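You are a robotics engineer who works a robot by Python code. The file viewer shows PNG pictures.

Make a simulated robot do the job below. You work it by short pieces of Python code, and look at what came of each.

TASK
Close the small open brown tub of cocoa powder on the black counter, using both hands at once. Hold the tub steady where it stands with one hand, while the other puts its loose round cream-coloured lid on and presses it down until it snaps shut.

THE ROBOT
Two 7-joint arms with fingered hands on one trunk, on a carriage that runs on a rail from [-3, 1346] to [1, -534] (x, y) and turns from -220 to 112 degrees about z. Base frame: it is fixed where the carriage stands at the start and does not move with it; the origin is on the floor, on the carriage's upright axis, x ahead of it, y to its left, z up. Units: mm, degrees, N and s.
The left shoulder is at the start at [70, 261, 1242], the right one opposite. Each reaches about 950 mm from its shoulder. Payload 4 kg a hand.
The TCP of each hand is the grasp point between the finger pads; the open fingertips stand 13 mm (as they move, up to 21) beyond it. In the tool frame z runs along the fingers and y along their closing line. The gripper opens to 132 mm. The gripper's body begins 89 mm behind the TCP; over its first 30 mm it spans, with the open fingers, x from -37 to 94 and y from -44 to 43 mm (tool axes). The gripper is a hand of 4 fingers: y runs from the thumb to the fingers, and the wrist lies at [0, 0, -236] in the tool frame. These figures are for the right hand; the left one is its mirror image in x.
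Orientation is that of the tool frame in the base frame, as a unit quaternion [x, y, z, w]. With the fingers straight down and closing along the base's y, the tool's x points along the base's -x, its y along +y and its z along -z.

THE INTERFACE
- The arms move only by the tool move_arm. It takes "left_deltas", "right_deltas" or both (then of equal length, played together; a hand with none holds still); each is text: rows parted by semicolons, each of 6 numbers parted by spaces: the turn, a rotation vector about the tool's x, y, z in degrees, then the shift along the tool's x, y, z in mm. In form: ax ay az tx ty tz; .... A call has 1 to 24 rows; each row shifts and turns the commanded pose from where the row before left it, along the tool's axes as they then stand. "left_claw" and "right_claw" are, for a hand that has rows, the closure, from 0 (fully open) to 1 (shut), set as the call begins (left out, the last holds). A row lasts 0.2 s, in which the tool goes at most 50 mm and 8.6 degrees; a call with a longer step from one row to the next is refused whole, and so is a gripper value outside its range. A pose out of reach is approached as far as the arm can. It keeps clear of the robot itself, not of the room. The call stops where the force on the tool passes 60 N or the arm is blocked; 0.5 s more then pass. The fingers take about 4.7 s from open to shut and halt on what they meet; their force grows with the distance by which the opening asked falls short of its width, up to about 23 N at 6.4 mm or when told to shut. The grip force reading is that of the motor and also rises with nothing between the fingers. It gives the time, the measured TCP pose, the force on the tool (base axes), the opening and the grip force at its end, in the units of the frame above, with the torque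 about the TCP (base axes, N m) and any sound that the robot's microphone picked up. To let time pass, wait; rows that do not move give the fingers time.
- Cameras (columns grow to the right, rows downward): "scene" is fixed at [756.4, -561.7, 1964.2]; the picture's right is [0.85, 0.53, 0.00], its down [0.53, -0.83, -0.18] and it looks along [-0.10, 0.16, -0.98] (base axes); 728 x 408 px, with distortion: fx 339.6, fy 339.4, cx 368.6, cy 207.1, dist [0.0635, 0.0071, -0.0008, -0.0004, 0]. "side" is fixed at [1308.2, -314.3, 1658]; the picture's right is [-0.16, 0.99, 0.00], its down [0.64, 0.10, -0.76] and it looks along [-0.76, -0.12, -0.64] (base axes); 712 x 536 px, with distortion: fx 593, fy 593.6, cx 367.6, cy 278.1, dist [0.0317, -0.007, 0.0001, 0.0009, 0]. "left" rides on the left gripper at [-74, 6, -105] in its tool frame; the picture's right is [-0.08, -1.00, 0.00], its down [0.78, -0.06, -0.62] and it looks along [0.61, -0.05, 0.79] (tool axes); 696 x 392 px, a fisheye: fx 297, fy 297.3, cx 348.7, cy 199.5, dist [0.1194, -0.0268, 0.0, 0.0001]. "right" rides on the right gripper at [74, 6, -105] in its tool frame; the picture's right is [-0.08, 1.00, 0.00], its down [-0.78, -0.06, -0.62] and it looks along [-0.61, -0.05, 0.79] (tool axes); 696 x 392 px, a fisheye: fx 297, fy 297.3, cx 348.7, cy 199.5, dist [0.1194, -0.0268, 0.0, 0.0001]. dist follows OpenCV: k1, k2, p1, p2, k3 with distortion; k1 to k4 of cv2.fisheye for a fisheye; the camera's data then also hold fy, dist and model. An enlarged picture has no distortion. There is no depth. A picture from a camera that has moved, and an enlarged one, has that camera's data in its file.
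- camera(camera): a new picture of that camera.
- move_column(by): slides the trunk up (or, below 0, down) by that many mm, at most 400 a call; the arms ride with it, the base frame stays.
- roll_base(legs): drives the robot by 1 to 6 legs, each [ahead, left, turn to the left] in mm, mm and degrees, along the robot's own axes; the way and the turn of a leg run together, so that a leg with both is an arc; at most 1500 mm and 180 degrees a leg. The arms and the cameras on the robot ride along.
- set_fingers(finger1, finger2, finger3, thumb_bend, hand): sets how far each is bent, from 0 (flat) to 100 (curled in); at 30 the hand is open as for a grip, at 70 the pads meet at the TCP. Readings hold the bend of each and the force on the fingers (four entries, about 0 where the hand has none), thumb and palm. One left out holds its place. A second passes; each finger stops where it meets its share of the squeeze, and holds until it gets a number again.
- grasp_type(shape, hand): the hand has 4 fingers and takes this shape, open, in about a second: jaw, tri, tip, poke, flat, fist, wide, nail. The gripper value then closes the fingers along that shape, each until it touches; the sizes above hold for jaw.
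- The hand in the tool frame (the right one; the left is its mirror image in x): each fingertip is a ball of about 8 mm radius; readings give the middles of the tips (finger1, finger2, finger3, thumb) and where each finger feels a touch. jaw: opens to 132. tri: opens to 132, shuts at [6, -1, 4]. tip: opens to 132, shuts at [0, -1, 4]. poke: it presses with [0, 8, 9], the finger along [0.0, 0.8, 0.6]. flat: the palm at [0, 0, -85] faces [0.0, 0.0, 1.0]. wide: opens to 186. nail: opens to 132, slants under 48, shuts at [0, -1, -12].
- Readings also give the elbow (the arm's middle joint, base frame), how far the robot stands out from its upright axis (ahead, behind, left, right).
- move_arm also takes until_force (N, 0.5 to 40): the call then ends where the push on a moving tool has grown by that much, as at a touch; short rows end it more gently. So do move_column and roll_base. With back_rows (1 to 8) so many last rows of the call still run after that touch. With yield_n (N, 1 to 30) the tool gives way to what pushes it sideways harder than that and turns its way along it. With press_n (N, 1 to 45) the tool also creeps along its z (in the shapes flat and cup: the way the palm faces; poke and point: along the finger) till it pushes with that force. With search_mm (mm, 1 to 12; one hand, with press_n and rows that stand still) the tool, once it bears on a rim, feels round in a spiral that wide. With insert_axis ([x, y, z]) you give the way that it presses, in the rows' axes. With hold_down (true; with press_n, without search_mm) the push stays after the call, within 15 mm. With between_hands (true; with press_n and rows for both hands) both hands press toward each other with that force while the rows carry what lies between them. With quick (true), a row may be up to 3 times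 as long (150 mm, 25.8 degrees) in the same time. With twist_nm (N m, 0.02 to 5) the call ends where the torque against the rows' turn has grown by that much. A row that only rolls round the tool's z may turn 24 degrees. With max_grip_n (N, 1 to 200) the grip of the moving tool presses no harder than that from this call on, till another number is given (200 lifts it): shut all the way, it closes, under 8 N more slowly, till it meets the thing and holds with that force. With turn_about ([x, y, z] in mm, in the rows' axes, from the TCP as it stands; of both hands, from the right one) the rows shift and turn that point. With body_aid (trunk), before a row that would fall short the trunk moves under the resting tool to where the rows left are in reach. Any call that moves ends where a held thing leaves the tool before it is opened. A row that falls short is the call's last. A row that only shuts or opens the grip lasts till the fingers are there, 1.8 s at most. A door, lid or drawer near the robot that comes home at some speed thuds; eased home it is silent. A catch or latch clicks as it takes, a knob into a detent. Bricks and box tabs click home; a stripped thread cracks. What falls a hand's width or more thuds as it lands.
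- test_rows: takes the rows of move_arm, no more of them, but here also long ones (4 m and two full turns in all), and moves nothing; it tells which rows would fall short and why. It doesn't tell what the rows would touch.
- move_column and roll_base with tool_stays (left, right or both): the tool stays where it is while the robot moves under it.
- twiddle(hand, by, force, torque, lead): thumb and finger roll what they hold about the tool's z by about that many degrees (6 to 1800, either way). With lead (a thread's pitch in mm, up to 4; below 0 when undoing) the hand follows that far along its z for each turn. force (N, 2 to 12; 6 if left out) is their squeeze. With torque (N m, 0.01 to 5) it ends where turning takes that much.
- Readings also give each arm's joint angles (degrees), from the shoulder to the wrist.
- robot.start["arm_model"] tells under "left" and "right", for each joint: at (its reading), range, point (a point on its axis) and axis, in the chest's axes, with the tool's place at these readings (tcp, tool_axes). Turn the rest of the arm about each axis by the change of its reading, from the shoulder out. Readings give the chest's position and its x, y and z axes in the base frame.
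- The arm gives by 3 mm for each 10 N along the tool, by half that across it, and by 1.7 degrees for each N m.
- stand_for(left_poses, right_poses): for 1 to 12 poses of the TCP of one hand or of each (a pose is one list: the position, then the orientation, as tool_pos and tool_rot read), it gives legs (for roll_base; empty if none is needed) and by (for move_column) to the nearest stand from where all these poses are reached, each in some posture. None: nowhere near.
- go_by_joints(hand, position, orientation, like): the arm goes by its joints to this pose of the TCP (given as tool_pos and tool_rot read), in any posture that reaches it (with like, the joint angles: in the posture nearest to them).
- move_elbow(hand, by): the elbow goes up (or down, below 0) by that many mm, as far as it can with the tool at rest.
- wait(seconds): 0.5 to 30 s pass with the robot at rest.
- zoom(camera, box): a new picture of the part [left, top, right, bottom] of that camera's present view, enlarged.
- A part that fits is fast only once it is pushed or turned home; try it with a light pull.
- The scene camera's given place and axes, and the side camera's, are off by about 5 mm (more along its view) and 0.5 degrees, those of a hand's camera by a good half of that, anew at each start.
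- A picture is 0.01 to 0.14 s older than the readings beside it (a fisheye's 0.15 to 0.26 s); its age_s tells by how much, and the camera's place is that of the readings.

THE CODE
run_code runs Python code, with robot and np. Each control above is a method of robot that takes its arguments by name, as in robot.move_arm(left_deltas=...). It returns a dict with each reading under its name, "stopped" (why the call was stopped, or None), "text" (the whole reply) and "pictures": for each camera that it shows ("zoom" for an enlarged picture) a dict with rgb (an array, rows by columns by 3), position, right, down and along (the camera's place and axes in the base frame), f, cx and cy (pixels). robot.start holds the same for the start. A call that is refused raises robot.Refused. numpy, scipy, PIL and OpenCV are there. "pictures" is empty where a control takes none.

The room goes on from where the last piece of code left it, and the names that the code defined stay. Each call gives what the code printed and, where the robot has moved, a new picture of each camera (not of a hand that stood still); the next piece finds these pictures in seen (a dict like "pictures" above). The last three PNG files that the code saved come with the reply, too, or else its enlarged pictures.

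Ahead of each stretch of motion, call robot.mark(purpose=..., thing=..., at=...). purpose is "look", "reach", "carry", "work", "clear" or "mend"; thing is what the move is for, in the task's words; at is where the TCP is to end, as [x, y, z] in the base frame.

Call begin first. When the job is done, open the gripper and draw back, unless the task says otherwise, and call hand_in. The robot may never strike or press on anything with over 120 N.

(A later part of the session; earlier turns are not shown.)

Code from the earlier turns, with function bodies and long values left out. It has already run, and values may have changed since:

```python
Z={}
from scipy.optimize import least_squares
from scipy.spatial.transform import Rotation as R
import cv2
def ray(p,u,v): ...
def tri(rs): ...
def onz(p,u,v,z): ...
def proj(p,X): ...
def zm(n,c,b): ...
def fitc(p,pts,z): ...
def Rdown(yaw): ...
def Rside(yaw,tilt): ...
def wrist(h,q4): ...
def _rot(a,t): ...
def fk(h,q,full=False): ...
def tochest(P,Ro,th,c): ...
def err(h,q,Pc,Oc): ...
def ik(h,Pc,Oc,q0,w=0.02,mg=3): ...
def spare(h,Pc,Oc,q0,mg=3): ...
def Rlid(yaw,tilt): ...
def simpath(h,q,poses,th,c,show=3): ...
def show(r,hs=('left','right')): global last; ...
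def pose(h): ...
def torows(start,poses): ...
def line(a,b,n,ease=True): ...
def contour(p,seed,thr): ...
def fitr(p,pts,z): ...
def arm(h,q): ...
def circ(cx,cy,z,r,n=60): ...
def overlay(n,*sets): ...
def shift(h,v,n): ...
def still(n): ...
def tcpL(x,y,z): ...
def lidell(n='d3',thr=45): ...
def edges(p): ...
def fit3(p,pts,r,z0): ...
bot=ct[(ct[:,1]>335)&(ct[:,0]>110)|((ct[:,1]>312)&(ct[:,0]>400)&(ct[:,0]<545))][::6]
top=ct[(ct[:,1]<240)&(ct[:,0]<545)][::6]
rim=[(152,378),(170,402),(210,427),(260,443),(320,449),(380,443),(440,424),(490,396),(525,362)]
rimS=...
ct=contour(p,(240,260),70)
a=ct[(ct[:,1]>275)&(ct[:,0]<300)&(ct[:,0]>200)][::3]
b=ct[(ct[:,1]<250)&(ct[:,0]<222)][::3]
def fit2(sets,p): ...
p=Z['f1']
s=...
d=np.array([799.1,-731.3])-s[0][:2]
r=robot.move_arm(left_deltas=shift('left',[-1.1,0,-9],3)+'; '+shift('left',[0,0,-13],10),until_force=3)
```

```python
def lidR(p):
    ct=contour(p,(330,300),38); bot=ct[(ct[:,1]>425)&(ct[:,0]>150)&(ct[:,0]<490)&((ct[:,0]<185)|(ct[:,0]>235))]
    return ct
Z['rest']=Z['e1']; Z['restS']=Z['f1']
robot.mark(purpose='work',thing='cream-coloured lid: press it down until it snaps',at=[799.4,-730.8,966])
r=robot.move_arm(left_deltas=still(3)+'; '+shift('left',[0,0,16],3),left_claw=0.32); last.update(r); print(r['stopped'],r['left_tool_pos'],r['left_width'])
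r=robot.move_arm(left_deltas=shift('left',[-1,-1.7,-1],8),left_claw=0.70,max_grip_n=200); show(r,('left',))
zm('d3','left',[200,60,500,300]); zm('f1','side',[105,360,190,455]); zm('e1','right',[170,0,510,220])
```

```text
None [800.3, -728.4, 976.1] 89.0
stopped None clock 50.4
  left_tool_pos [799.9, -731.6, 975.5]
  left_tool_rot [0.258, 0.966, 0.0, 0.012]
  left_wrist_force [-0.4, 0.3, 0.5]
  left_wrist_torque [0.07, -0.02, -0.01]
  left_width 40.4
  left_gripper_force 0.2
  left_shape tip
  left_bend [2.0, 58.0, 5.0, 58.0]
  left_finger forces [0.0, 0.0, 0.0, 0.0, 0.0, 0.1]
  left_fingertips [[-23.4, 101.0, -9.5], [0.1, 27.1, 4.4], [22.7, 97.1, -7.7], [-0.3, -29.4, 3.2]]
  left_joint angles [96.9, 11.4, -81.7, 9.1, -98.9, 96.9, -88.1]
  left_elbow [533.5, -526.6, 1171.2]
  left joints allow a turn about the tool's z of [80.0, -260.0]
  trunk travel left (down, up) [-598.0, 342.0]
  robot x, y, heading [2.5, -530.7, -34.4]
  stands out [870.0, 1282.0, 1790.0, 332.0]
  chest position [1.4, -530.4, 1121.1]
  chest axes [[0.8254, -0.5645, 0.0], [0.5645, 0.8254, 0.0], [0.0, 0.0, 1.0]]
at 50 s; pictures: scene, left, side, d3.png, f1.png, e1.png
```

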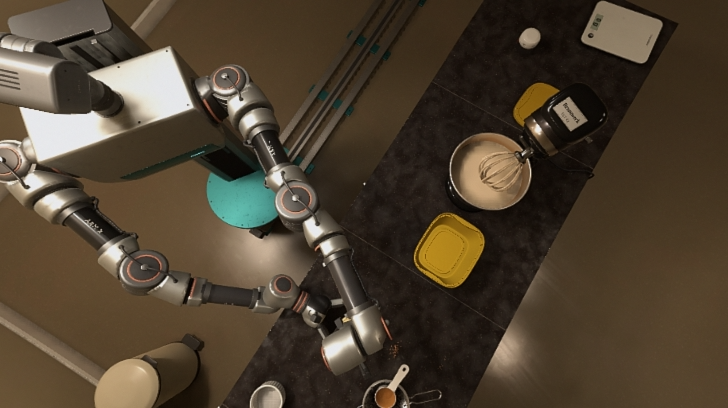

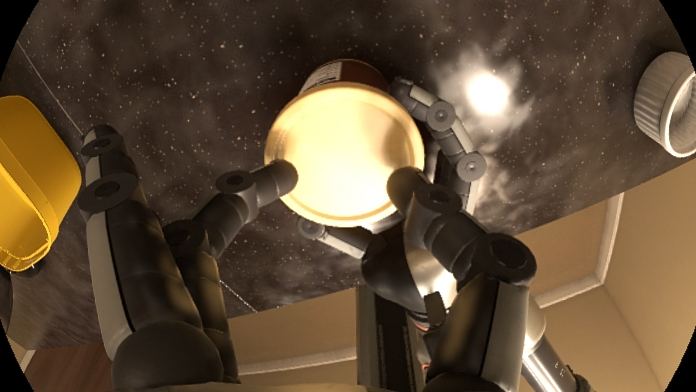

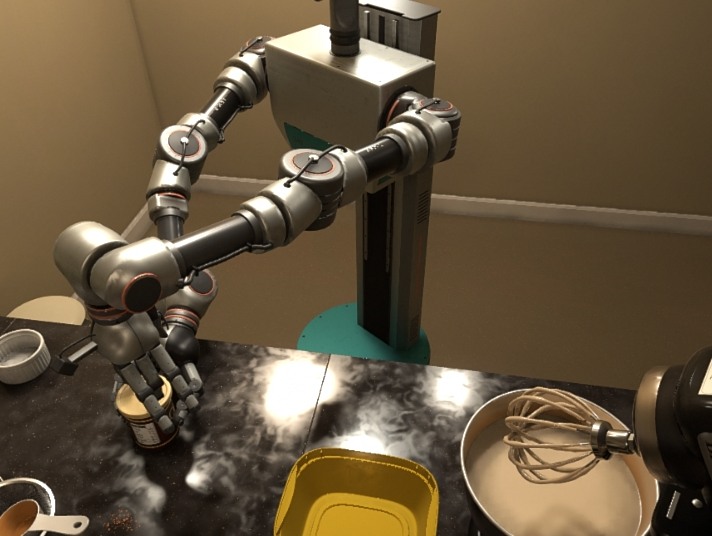

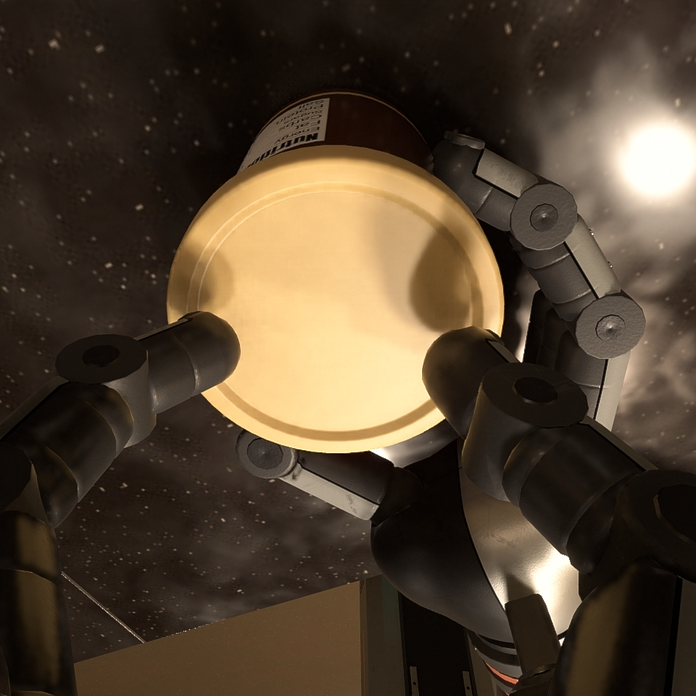

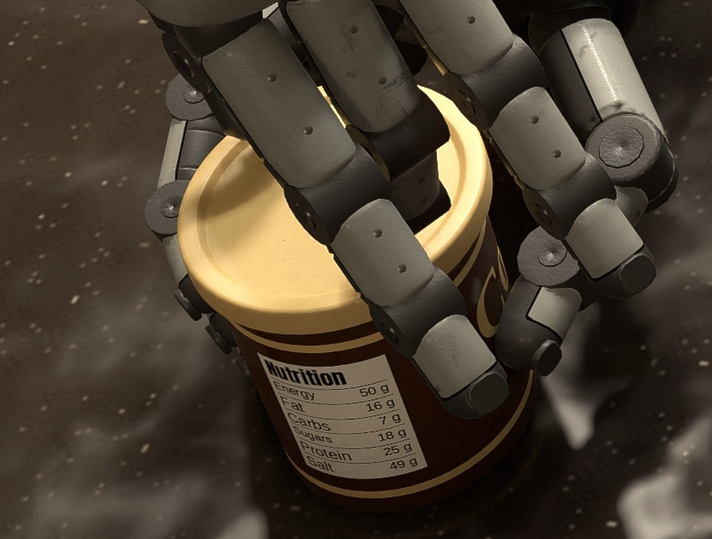

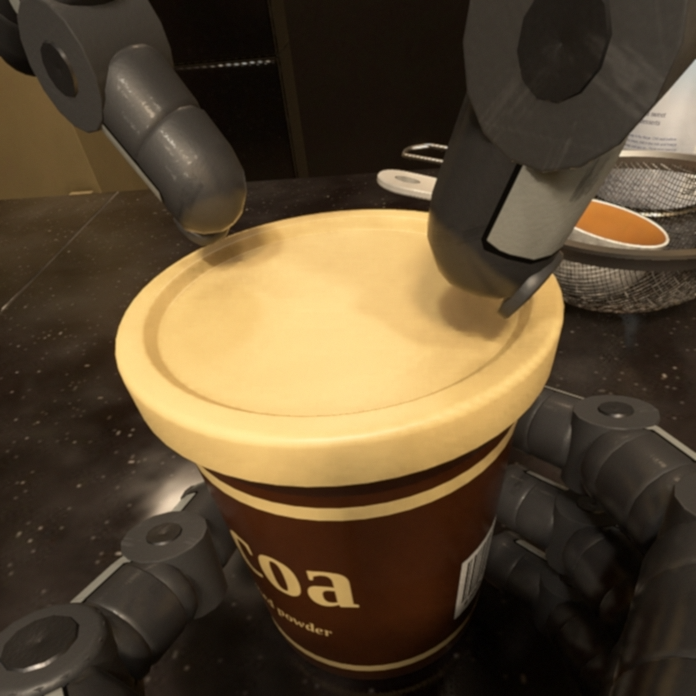

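```python
Z['rest']=Z['e1']; Z['restS']=Z['f1']
r=robot.move_arm(left_deltas=shift('left',[0,0,-26],16),until_force=30); show(r)
zm('d3','left',[200,60,500,300]); zm('f1','side',[105,360,190,455]); zm('e1','right',[170,0,510,220])
```

```text
stopped stopped in row 14 (left hand): the force on the tool changed by as much as was asked; the commanded pose now lies on the row's line, as far along as the tool got clock 53.8
  left_tool_pos [799.7, -729.6, 972.6]
  left_tool_rot [0.258, 0.966, -0.002, 0.009]
  left_wrist_force [-0.7, -0.2, 6.2]
  left_wrist_torque [0.01, 0.03, 0.03]
  left_width 35.7
  left_gripper_force 0.0
  left_shape tip
  left_bend [2.0, 58.0, 1.0, 59.0]
  left_finger forces [0.0, 3.4, 0.0, 0.1, 2.8, 0.0]
  left_fingertips [[-23.4, 101.0, -9.5], [-0.4, 27.3, 6.4], [23.1, 100.9, -11.6], [0.8, -31.3, 4.5]]
  left_touch [None, [3.2, 27.3, 14.3], None, [5.9, -35.1, 15.3]]
  left_joint angles [96.7, 10.8, -81.6, 7.4, -98.7, 96.7, -89.1]
  left_elbow [533.7, -531.6, 1166.4]
  right_tool_pos [795.1, -733.4, 899.7]
  right_tool_rot [0.788, 0.025, 0.615, -0.019]
  right_wrist_force [0.6, -0.2, 1.1]
  right_wrist_torque [0.0, 0.04, 0.0]
  right_width 63.4
  right_gripper_force 12.6
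  right_shape jaw
  right_bend [52.0, 52.0, 52.0, 50.0]
  right_finger forces [4.0, 3.9, 4.0, 0.0, 11.6, 0.0]
  right_fingertips [[23.0, 37.6, 5.3], [0.1, 36.5, 5.2], [-23.1, 36.0, 5.2], [0.3, -44.0, 2.6]]
  right_touch [[23.5, 31.4, 5.1], [-0.5, 30.9, 5.4], [-22.5, 30.9, 5.0], [1.2, -36.7, 3.7]]
  right_joint angles [81.5, -16.5, -124.9, 41.4, -15.1, -21.1, -138.5]
  right_elbow [266.0, -871.4, 1051.2]
  left joints allow a turn about the tool's z of [80.0, -260.0]
  trunk travel left (down, up) [-598.0, 342.0]
  robot x, y, heading [2.5, -530.7, -34.4]
  stands out [870.0, 1282.0, 1790.0, 333.0]
  chest position [-0.5, -531.3, 1120.7]
  chest axes [[0.8254, -0.5645, 0.0009], [0.5645, 0.8254, 0.0003], [-0.0009, 0.0002, 1.0]]
  stopped in row 14 (left hand) the force on the tool changed by as much as was asked; the commanded pose now lies on the row's line, as far along as the tool got
at 54 s; pictures: scene, left, side, d3.png, f1.png, e1.png
```

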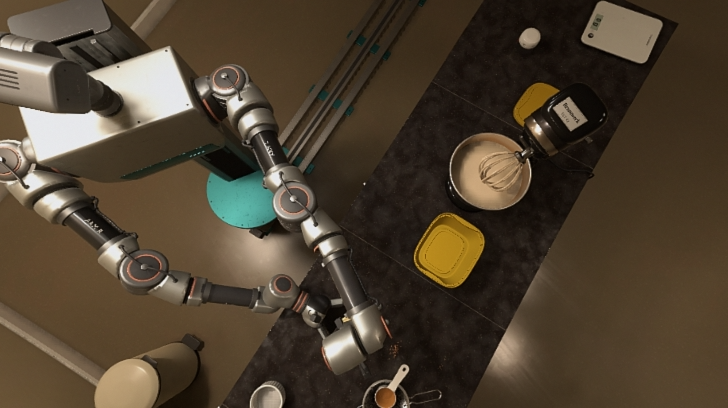

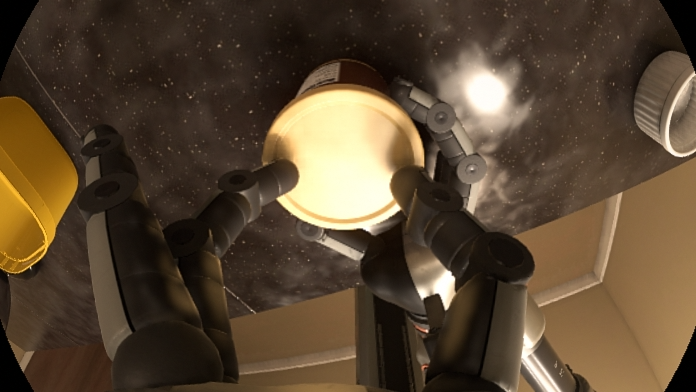

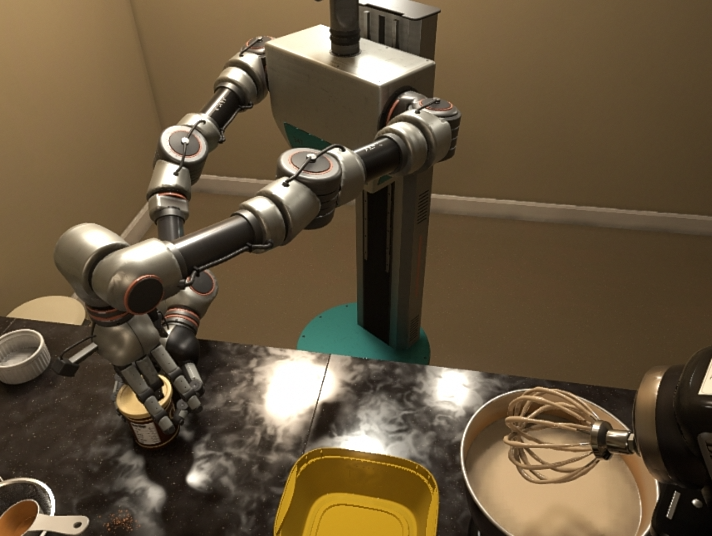

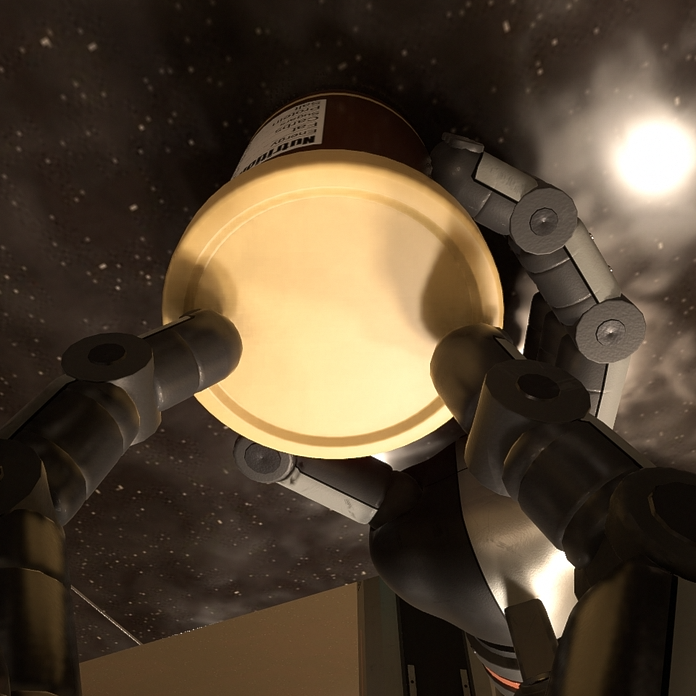

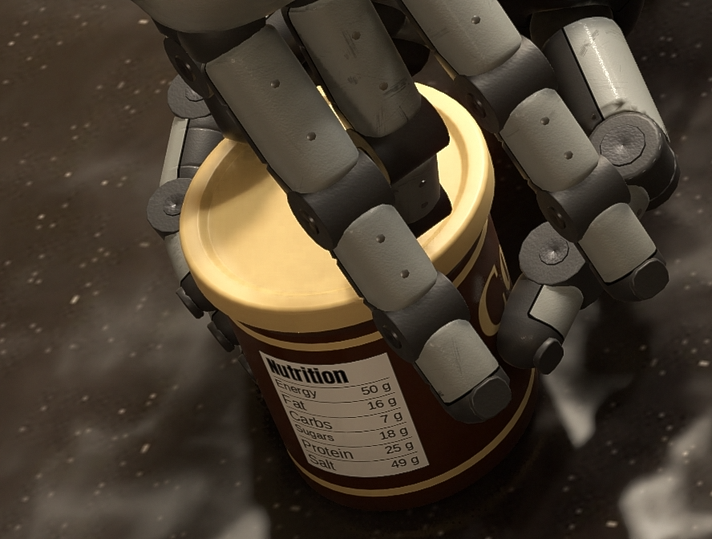

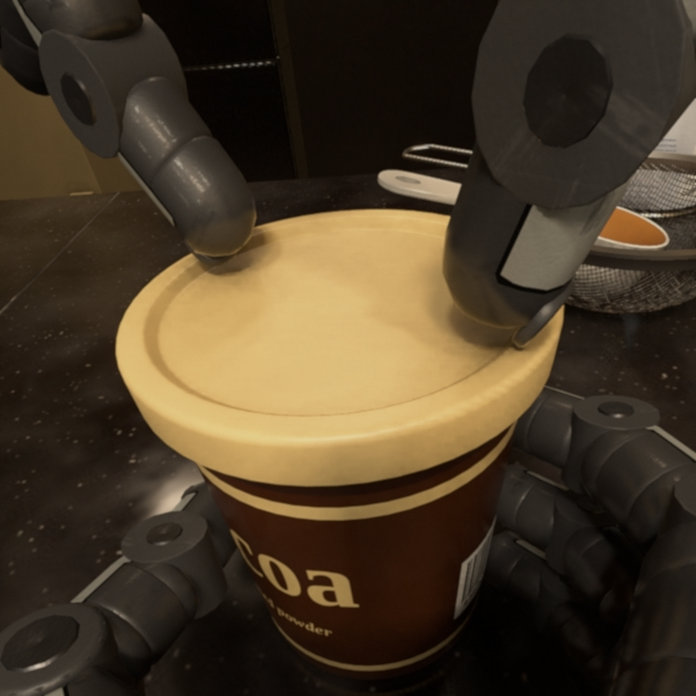

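```python
print(r['text'][-400:])
def lidfit(p):
    im=cv2.GaussianBlur(p['rgb'].astype(float),(0,0),1).sum(2); pts=[]
    for u in range(215,480,8):
        col=im[:,u]; v=380
        while col[v]>200: v+=1
        pts.append((u,v-1+(col[v-1]-200)/(col[v-1]-col[v])))
    pts+=[]
    return pts
for n in ('rest','e1'):
    pts=lidfit(Z[n]); print(n,fit3(Z[n],pts,39.3,944),np.round(pts[::8],1).tolist())
r=robot.move_arm(left_deltas=still(5),press_n=42); show(r); print(r['text'][-400:])
zm('d3','left',[200,60,500,300]); zm('f1','side',[105,360,190,455]); zm('e1','right',[170,0,510,220])
pts=lidfit(Z['e1']); print(np.round(pts[::8],1).tolist())
```

```text
wn, up): [-598.0, 342.0]
robot x, y, heading: [2.5, -530.7, -34.4]
stands out: [870.0, 1282.0, 1790.0, 333.0]
chest position: [-0.5, -531.3, 1120.7]
chest axes: [[0.8254, -0.5645, 0.0009], [0.5645, 0.8254, 0.0003], [-0.0009, 0.0002, 1.0]]
stopped in row 14 (left hand): the force on the tool changed by as much as was asked; the commanded pose now lies on the row's line, as far along as the tool got
rest (array([ 797.6, -731.3,  946.1]), np.float64(0.04)) [[215.0, 472.1], [279.0, 485.7], [343.0, 485.6], [407.0, 474.6], [471.0, 450.7]]
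e1 (array([ 797.8, -731.4,  945.6]), np.float64(0.05)) [[215.0, 470.8], [279.0, 484.7], [343.0, 484.6], [407.0, 473.6], [471.0, 449.8]]
stopped None clock 55.3
  left_tool_pos [796.5, -733.4, 969.0]
  left_tool_rot [0.258, 0.966, -0.017, 0.01]
  left_wrist_force [0.3, -4.2, 37.1]
  left_mean force [0.06, -4.35, 26.86]
  left_wrist_torque [-0.6, 0.5, 0.1]
  left_width 33.4
  left_gripper_force 0.2
  left_shape tip
  left_bend [5.0, 67.0, 1.0, 58.0]
  left_finger forces [0.0, 6.2, 0.1, 0.0, 30.7, 0.1]
  left_fingertips [[-22.9, 97.5, -7.3], [0.5, 15.1, 1.8], [22.9, 102.2, -10.6], [0.4, -24.3, 1.0]]
  left_touch [None, [5.0, 11.6, 9.7], None, [4.8, -24.9, 11.9]]
  left_joint angles [95.6, 12.6, -80.9, 10.9, -97.5, 95.9, -87.3]
  left_elbow [538.5, -521.3, 1162.2]
  right_tool_pos [792.8, -731.9, 900.9]
  right_tool_rot [0.788, 0.025, 0.616, -0.019]
  right_wrist_force [4.3, -1.1, 0.7]
  right_mean force [3.48, 0.43, 0.3]
  right_wrist_torque [0.03, 0.03, 0.04]
  right_width 63.5
  right_gripper_force 12.0
  right_shape jaw
  right_bend [52.0, 52.0, 53.0, 49.0]
  right_finger forces [4.5, 4.3, 4.1, 0.0, 11.1, 0.0]
  right_fingertips [[22.6, 36.6, 4.6], [0.1, 36.5, 5.2], [-23.1, 36.0, 5.2], [-0.4, -43.8, 3.4]]
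  right_touch [[23.4, 31.4, 4.7], [0.4, 30.6, 5.3], [-22.9, 30.6, 5.9], [0.3, -36.6, 3.8]]
  right_joint angles [81.1, -16.7, -124.8, 40.7, -15.6, -20.6, -138.3]
  right_elbow [269.4, -869.8, 1051.2]
  left joints allow a turn about the tool's z of [80.0, -260.0]
  trunk travel left (down, up) [-598.0, 342.0]
  robot x, y, heading [2.5, -530.7, -34.4]
  stands out [867.0, 1282.0, 1790.0, 334.0]
  chest position [-1.8, -530.6, 1120.8]
  chest axes [[0.8255, -0.5644, 0.0037], [0.5644, 0.8255, 0.0013], [-0.0038, 0.001, 1.0]]
16.7, -124.8, 40.7, -15.6, -20.6, -138.3]
right_elbow: [269.4, -869.8, 1051.2]
left joints allow a turn about the tool's z of: [80.0, -260.0]
trunk travel left (down, up): [-598.0, 342.0]
robot x, y, heading: [2.5, -530.7, -34.4]
stands out: [867.0, 1282.0, 1790.0, 334.0]
chest position: [-1.8, -530.6, 1120.8]
chest axes: [[0.8255, -0.5644, 0.0037], [0.5644, 0.8255, 0.0013], [-0.0038, 0.001, 1.0]]
[[215.0, 470.8], [279.0, 484.1], [343.0, 483.5], [407.0, 472.2], [471.0, 447.7]]
at 55 s; pictures: scene, left, side, d3.png, f1.png, e1.png
```

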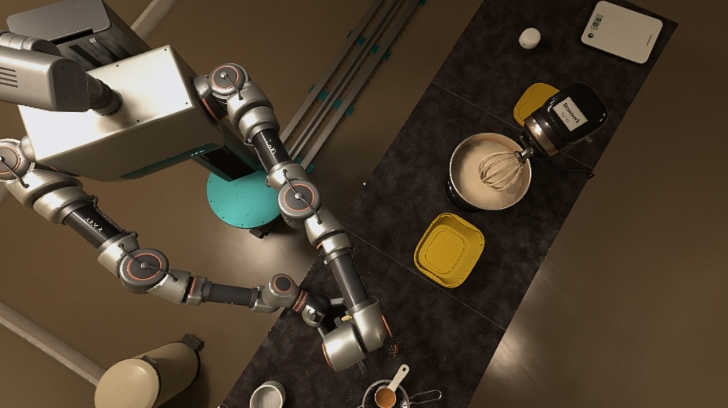

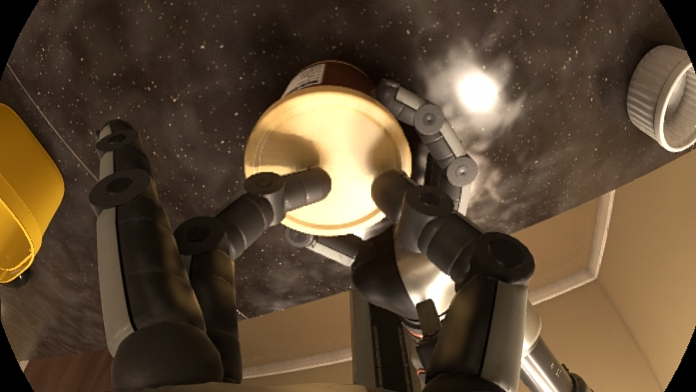

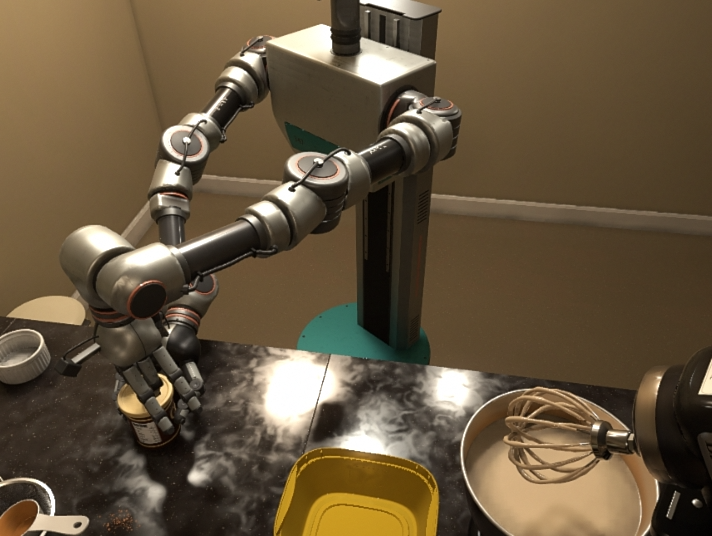

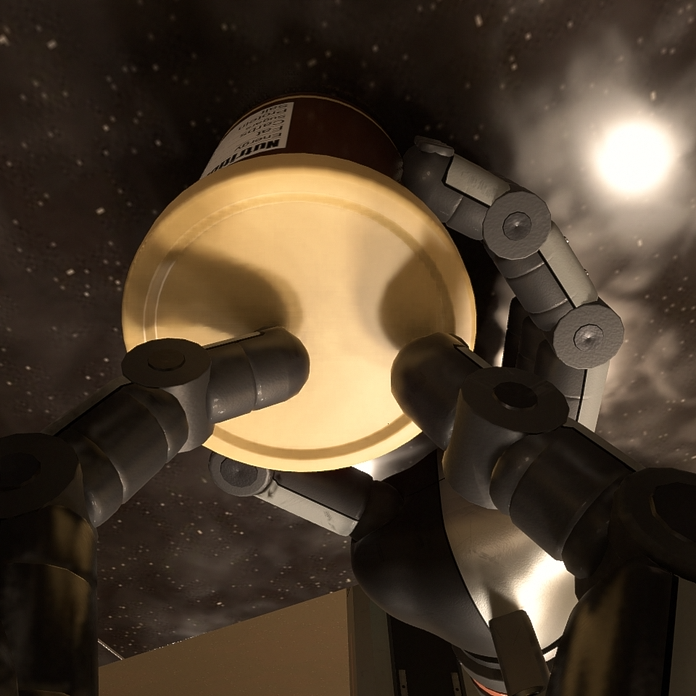

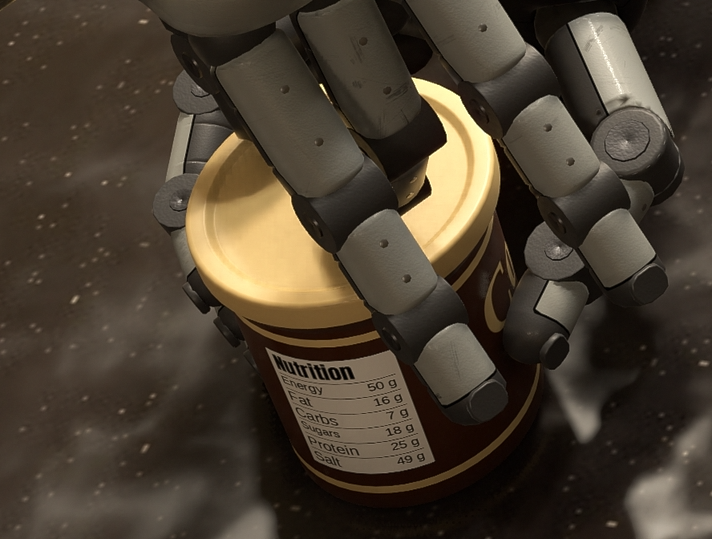

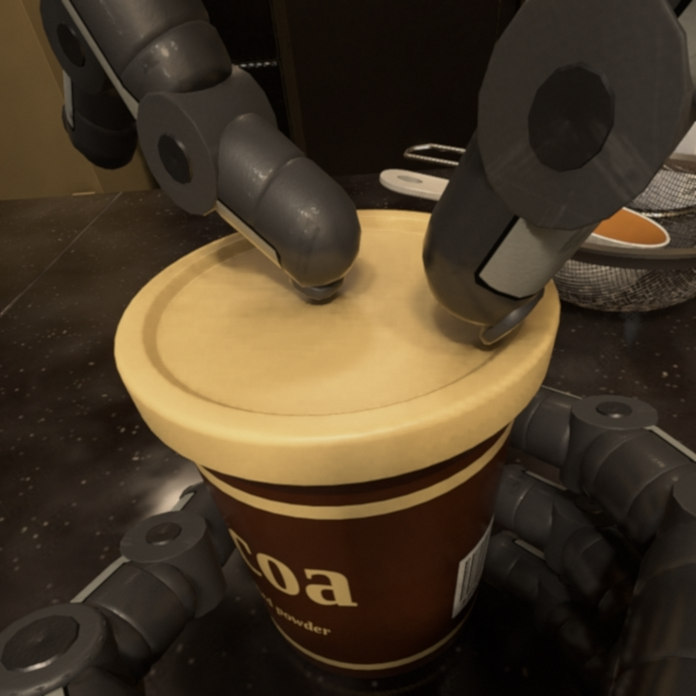

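```python
print(r['text'][:200], [k for k in r if 'sound' in k.lower() or 'hear' in k.lower()])
from scipy.spatial import ConvexHull
def lidmodel(q,t=9.2,r=39.3,f=1.5):
    prof=[(r,0)]+[(r-f+f*np.cos(a),t-f+f*np.sin(a)) for a in np.linspace(0,np.pi/2,5)]
    X=np.vstack([circ(0,0,z,rr,240) for rr,z in prof])
    return R.from_rotvec([q[3],q[4],0],degrees=True).apply(X)+q[:3]
def silfit(p,pts,q0,free_t=False):
    def f(q):
        H=ConvexHull(proj(p,lidmodel(q,t=q[5] if free_t else 9.2))); return (pts@H.equations[:,:2].T+H.equations[:,2]).max(1)
    s=least_squares(f,q0,loss='cauchy',f_scale=.7,diff_step=None); return s.x.round(2),np.median(np.abs(s.fun)).round(2)
def sil(p):
    im=p['rgb'].astype(int); m=((im[...,0]>130)&(im[...,0]-im[...,2]>45)).astype(np.uint8)
    m=cv2.morphologyEx(m,cv2.MORPH_OPEN,cv2.getStructuringElement(cv2.MORPH_ELLIPSE,(31,31)))
    return max(cv2.findContours(m,cv2.RETR_EXTERNAL,cv2.CHAIN_APPROX_NONE)[0],key=len)[::3,0].astype(float)
def band(p):
    im=cv2.GaussianBlur(p['rgb'].astype(float),(0,0),1).sum(2); pts=[]
    for u in range(212,505,6):
        col=im[:,u]; v=int(np.interp(u,[210,250,330,420,470,505],[492,515,528,515,490,462]))
        while col[v]<230: v-=1
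        pts.append((u,v+(col[v]-230)/(col[v]-col[v+1])))
    return pts
for n in ('rest','e1'):
    print(n,silfit(Z[n],sil(Z[n]),[799,-731,944,0.1,0.1,9.2],True),silfit(Z[n],sil(Z[n]),[799,-731,944,0.1,0.1]))
    print('  band',[fit3(Z[n],band(Z[n]),rr,935) for rr in (35,35.5)])
zm('g1','side',[112,395,172,445]); zm('g2','right',[215,90,455,200])
```

```text
clock: 55.3
left_tool_pos: [796.5, -733.4, 969.0]
left_tool_rot: [0.258, 0.966, -0.017, 0.01]
left_wrist_force: [0.3, -4.2, 37.1]
left_mean force: [0.06, -4.35, 26.86]
left_wrist_torque: [-0.6, 0.5, 0 []
rest (array([ 7.9859e+02, -7.3110e+02,  9.4522e+02,  1.6000e-01,  2.1000e-01,
        8.7800e+00]), np.float64(0.34)) (array([ 7.9866e+02, -7.3112e+02,  9.4494e+02, -1.0000e-02,  5.0000e-01]), np.float64(0.34))
  band [(array([ 797.9, -731.5,  932.9]), np.float64(0.14)), (array([ 799.2, -731.3,  932. ]), np.float64(0.14))]
e1 (array([ 7.9712e+02, -7.2873e+02,  9.4455e+02,  1.6000e-01,  2.8000e-01,
        9.0600e+00]), np.float64(0.47)) (array([ 7.9714e+02, -7.2873e+02,  9.4446e+02,  1.1000e-01,  3.8000e-01]), np.float64(0.49))
  band [(array([ 796.5, -729.1,  932.3]), np.float64(0.11)), (array([ 797.8, -728.9,  931.3]), np.float64(0.11))]
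at 55 s; pictures: g1.png, g2.png
```

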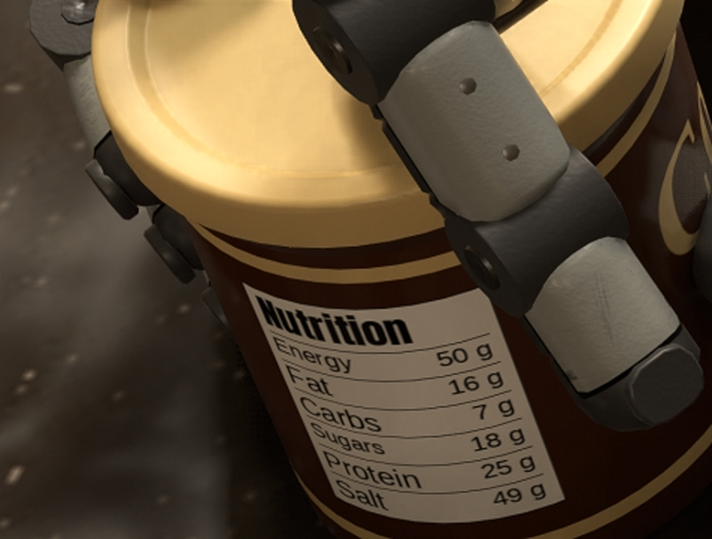

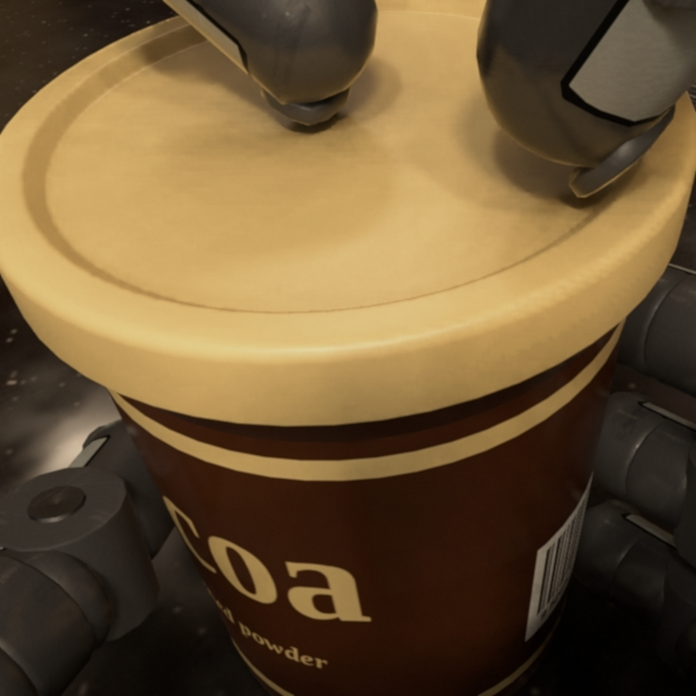

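```python
robot.mark(purpose='work',thing='cream-coloured lid: press it down until it snaps',at=[800,-730,966])
r=robot.move_arm(left_deltas=shift('left',[1,1,9],4)); show(r)
zm('e1','right',[170,0,510,220]); zm('d3','left',[200,60,500,300]);
print(np.round(lidfit(Z['e1'])[::8],1).tolist())
```

```text
stopped None clock 56.7
  left_tool_pos [798.3, -728.4, 972.5]
  left_tool_rot [0.259, 0.966, -0.006, 0.012]
  left_wrist_force [-0.7, 3.0, 27.7]
  left_wrist_torque [0.01, 0.2, -0.03]
  left_width 41.2
  left_gripper_force 0.1
  left_shape tip
  left_bend [5.0, 56.0, 1.0, 58.0]
  left_finger forces [0.0, 13.1, 0.0, 0.0, 15.1, 0.0]
  left_fingertips [[-22.9, 97.5, -7.3], [0.2, 30.7, 4.5], [23.0, 101.0, -11.5], [0.5, -30.6, 3.9]]
  left_touch [None, [3.4, 31.2, 14.4], None, [4.4, -33.7, 14.6]]
  left_joint angles [96.3, 11.8, -81.5, 9.0, -98.3, 96.4, -88.5]
  left_elbow [534.5, -526.7, 1165.0]
  right_tool_pos [793.0, -732.2, 900.9]
  right_tool_rot [0.787, 0.026, 0.615, -0.02]
  right_wrist_force [0.8, -0.8, -0.5]
  right_wrist_torque [0.06, 0.01, -0.03]
  right_width 63.5
  right_gripper_force 11.8
  right_shape jaw
  right_bend [52.0, 52.0, 53.0, 49.0]
  right_finger forces [4.4, 4.2, 4.1, 0.0, 11.4, 0.0]
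  right_fingertips [[22.6, 36.6, 4.6], [0.1, 36.5, 5.2], [-23.1, 36.0, 5.2], [-0.4, -43.8, 3.4]]
  right_touch [[23.6, 31.4, 4.4], [-0.3, 31.1, 5.1], [-22.9, 31.4, 4.9], [0.6, -37.0, 3.6]]
  right_joint angles [81.3, -16.5, -124.8, 41.1, -15.4, -20.8, -138.4]
  right_elbow [266.4, -872.6, 1049.0]
  left joints allow a turn about the tool's z of [80.0, -260.0]
  trunk travel left (down, up) [-598.0, 342.0]
  robot x, y, heading [2.5, -530.7, -34.4]
  stands out [867.0, 1282.0, 1790.0, 333.0]
  chest position [-2.1, -529.7, 1122.3]
  chest axes [[0.8255, -0.5644, 0.0032], [0.5644, 0.8255, 0.0008], [-0.0031, 0.0011, 1.0]]
[[215.0, 472.7], [279.0, 486.1], [343.0, 485.8], [407.0, 474.6], [471.0, 450.3]]
at 57 s; pictures: scene, left, side, e1.png, d3.png
```

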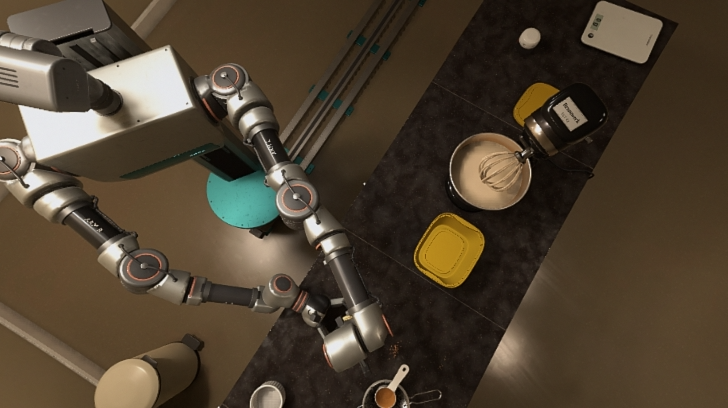

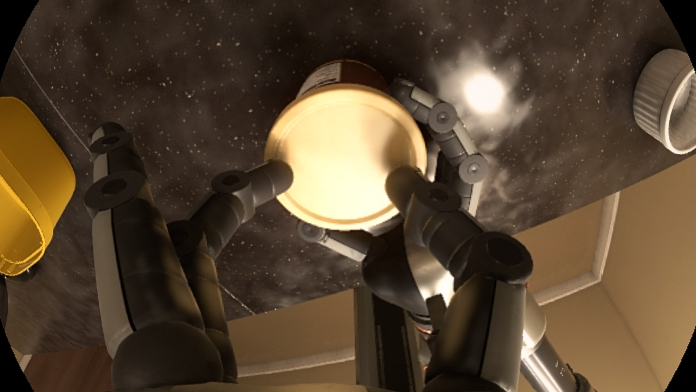

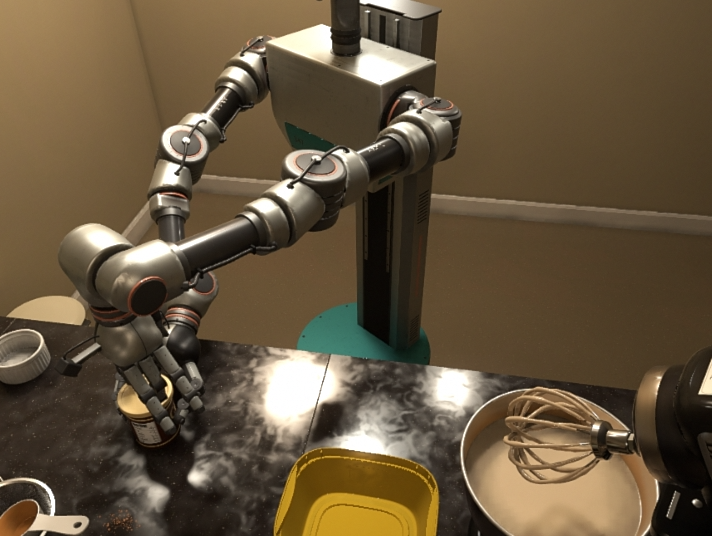

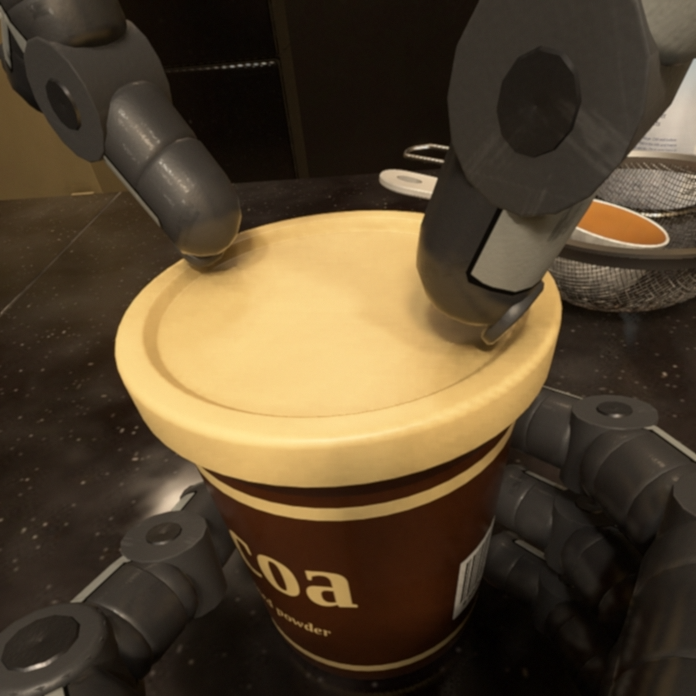

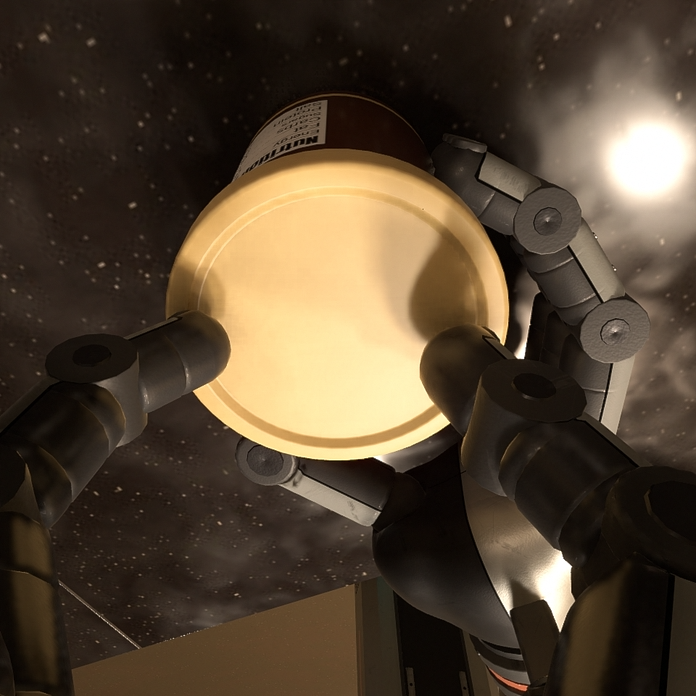

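```python
r=robot.move_arm(left_deltas=shift('left',[0,0,21],3)+'; '+still(5),left_claw=1.0); show(r,('left',))
zm('e1','right',[170,0,510,220]); zm('d3','left',[200,60,500,300]);
P,O=pose('left'); PR,OR=pose('right'); print('tub',(PR+OR.apply([0,-2.7,4.5]))[:2],'tips',P+O.apply(np.mean([last['left_fingertips'][1],last['left_fingertips'][3]],0)))
print(np.round(lidfit(Z['e1'])[::8],1).tolist())
```

```text
stopped None clock 58.9
  left_tool_pos [800.3, -730.5, 979.1]
  left_tool_rot [0.258, 0.966, -0.001, 0.008]
  left_wrist_force [-0.7, -0.3, -0.1]
  left_mean force [0.03, 0.14, -0.06]
  left_wrist_torque [0.02, -0.01, -0.02]
  left_width 0.0
  left_gripper_force 19.3
  left_shape tip
  left_bend [2.0, 71.0, 1.0, 70.0]
  left_finger forces [0.0, 0.0, 0.0, 0.0, 0.1, 0.0]
  left_fingertips [[-23.8, 101.0, -9.4], [0.6, 5.9, 4.1], [23.0, 101.0, -11.5], [-0.2, -6.8, 3.1]]
  left_joint angles [97.5, 8.8, -81.9, 3.2, -98.9, 96.9, -91.3]
  left_elbow [527.6, -540.8, 1174.2]
  left joints allow a turn about the tool's z of [80.0, -260.0]
  trunk travel left (down, up) [-598.0, 342.0]
  robot x, y, heading [2.5, -530.7, -34.4]
  stands out [870.0, 1282.0, 1790.0, 333.0]
  chest position [0.1, -530.4, 1119.8]
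  chest axes [[0.8255, -0.5645, 0.0004], [0.5645, 0.8255, 0.0002], [-0.0005, 0.0001, 1.0]]
tub [ 800.28717699 -732.2322429 ] tips [ 799.95609186 -730.81218987  975.4962846 ]
[[215.0, 467.5], [279.0, 481.9], [343.0, 482.4], [407.0, 471.8], [471.0, 448.5]]
at 59 s; pictures: scene, left, side, e1.png, d3.png
```

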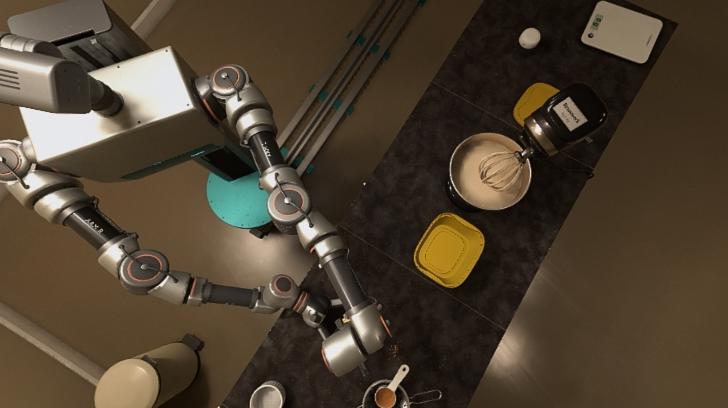

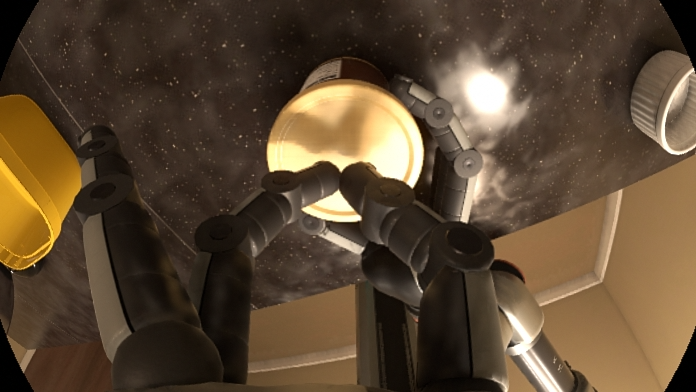

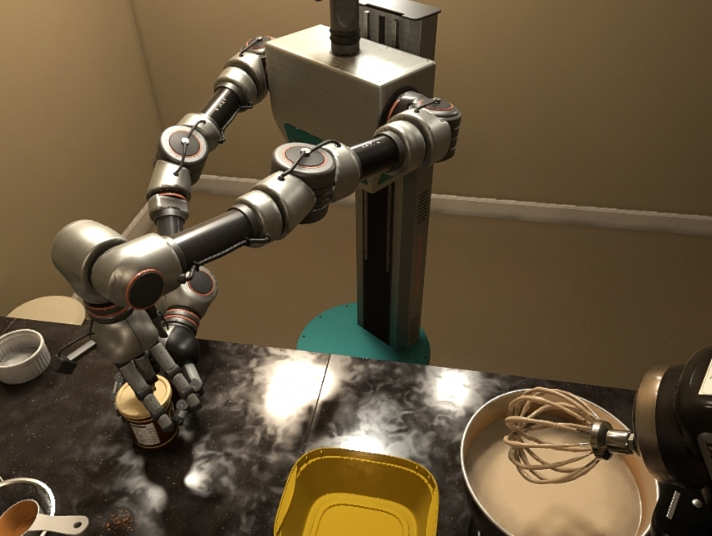

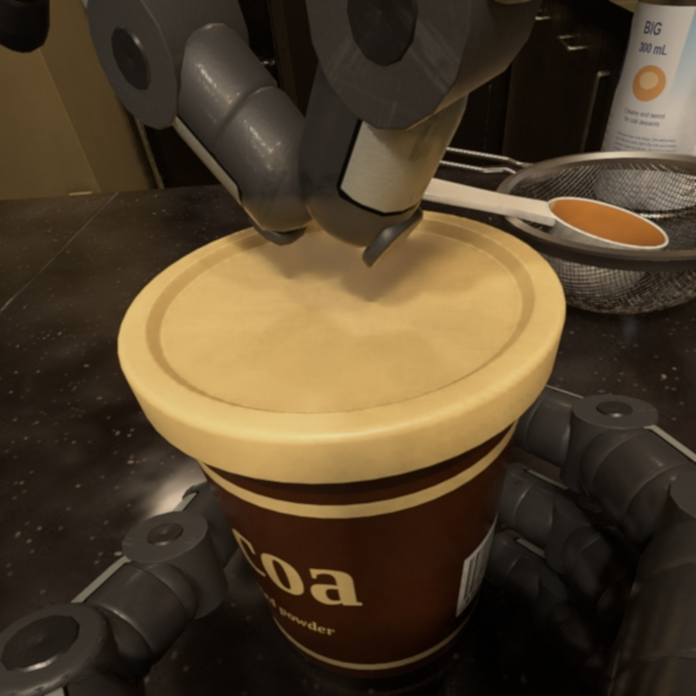

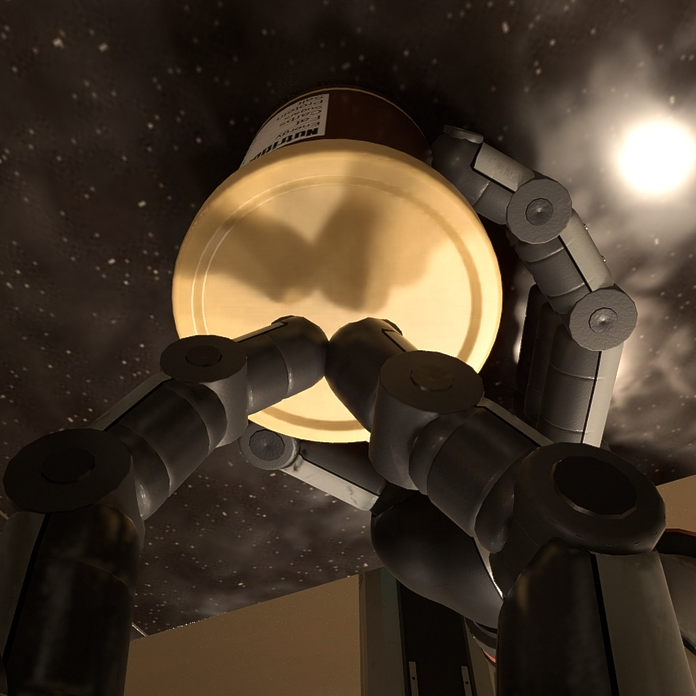

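```python
Z['rest2']=Z['e1']
r=robot.move_arm(left_deltas=shift('left',[0,0,-35],14)+'; '+still(2)); show(r)
zm('e1','right',[170,0,510,220]); zm('d3','left',[200,60,500,300]); zm('f1','side',[105,360,190,455]);
print(np.round(lidfit(Z['e1'])[::8],1).tolist())
```

```text
stopped None clock 62.3
  left_tool_pos [798.4, -730.5, 969.8]
  left_tool_rot [0.259, 0.966, -0.006, 0.015]
  left_wrist_force [2.4, -1.8, 48.7]
  left_mean force [3.21, -1.25, 48.05]
  left_wrist_torque [0.05, 0.17, 0.02]
  left_width 0.9
  left_gripper_force 22.9
  left_shape tip
  left_bend [27.0, 71.0, 26.0, 73.0]
  left_finger forces [0.1, 0.0, 0.0, 0.0, 47.7, 0.0]
  left_fingertips [[-23.4, 77.5, 4.2], [-0.3, 5.5, 2.4], [23.4, 78.6, 4.6], [-0.6, -4.8, 1.6]]
  left_touch [None, None, None, [3.3, -1.3, 8.6]]
  left_joint angles [96.1, 11.3, -83.8, 8.2, -96.1, 95.4, -88.7]
  left_elbow [536.2, -527.9, 1165.3]
  right_tool_pos [791.8, -732.1, 899.6]
  right_tool_rot [0.787, 0.026, 0.616, -0.019]
  right_wrist_force [6.6, 0.0, 0.9]
  right_mean force [6.58, 0.04, 0.32]
  right_wrist_torque [-0.01, 0.03, 0.04]
  right_width 62.8
  right_gripper_force 12.4
  right_shape jaw
  right_bend [52.0, 52.0, 52.0, 50.0]
  right_finger forces [3.8, 3.9, 3.5, 0.1, 10.4, 0.0]
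  right_fingertips [[23.6, 37.7, 5.6], [0.6, 38.1, 6.0], [-23.0, 38.4, 5.7], [-0.3, -42.5, 2.9]]
  right_touch [[22.8, 32.3, 6.1], [0.5, 32.6, 5.8], [-22.9, 32.1, 7.0], [0.2, -36.5, 3.9]]
  right_joint angles [80.7, -17.0, -124.7, 39.8, -16.0, -20.2, -138.2]
  right_elbow [267.0, -867.1, 1045.9]
  left joints allow a turn about the tool's z of [80.0, -260.0]
  trunk travel left (down, up) [-598.0, 342.0]
  robot x, y, heading [2.5, -530.7, -34.4]
  stands out [867.0, 1282.0, 1790.0, 334.0]
  chest position [-3.9, -529.7, 1121.6]
  chest axes [[0.8254, -0.5645, 0.0045], [0.5645, 0.8255, 0.0016], [-0.0046, 0.0012, 1.0]]
[[215.0, 466.6], [279.0, 481.4], [343.0, 482.5], [407.0, 472.3], [471.0, 448.9]]
at 62 s; pictures: scene, left, side, e1.png, d3.png, f1.png
```

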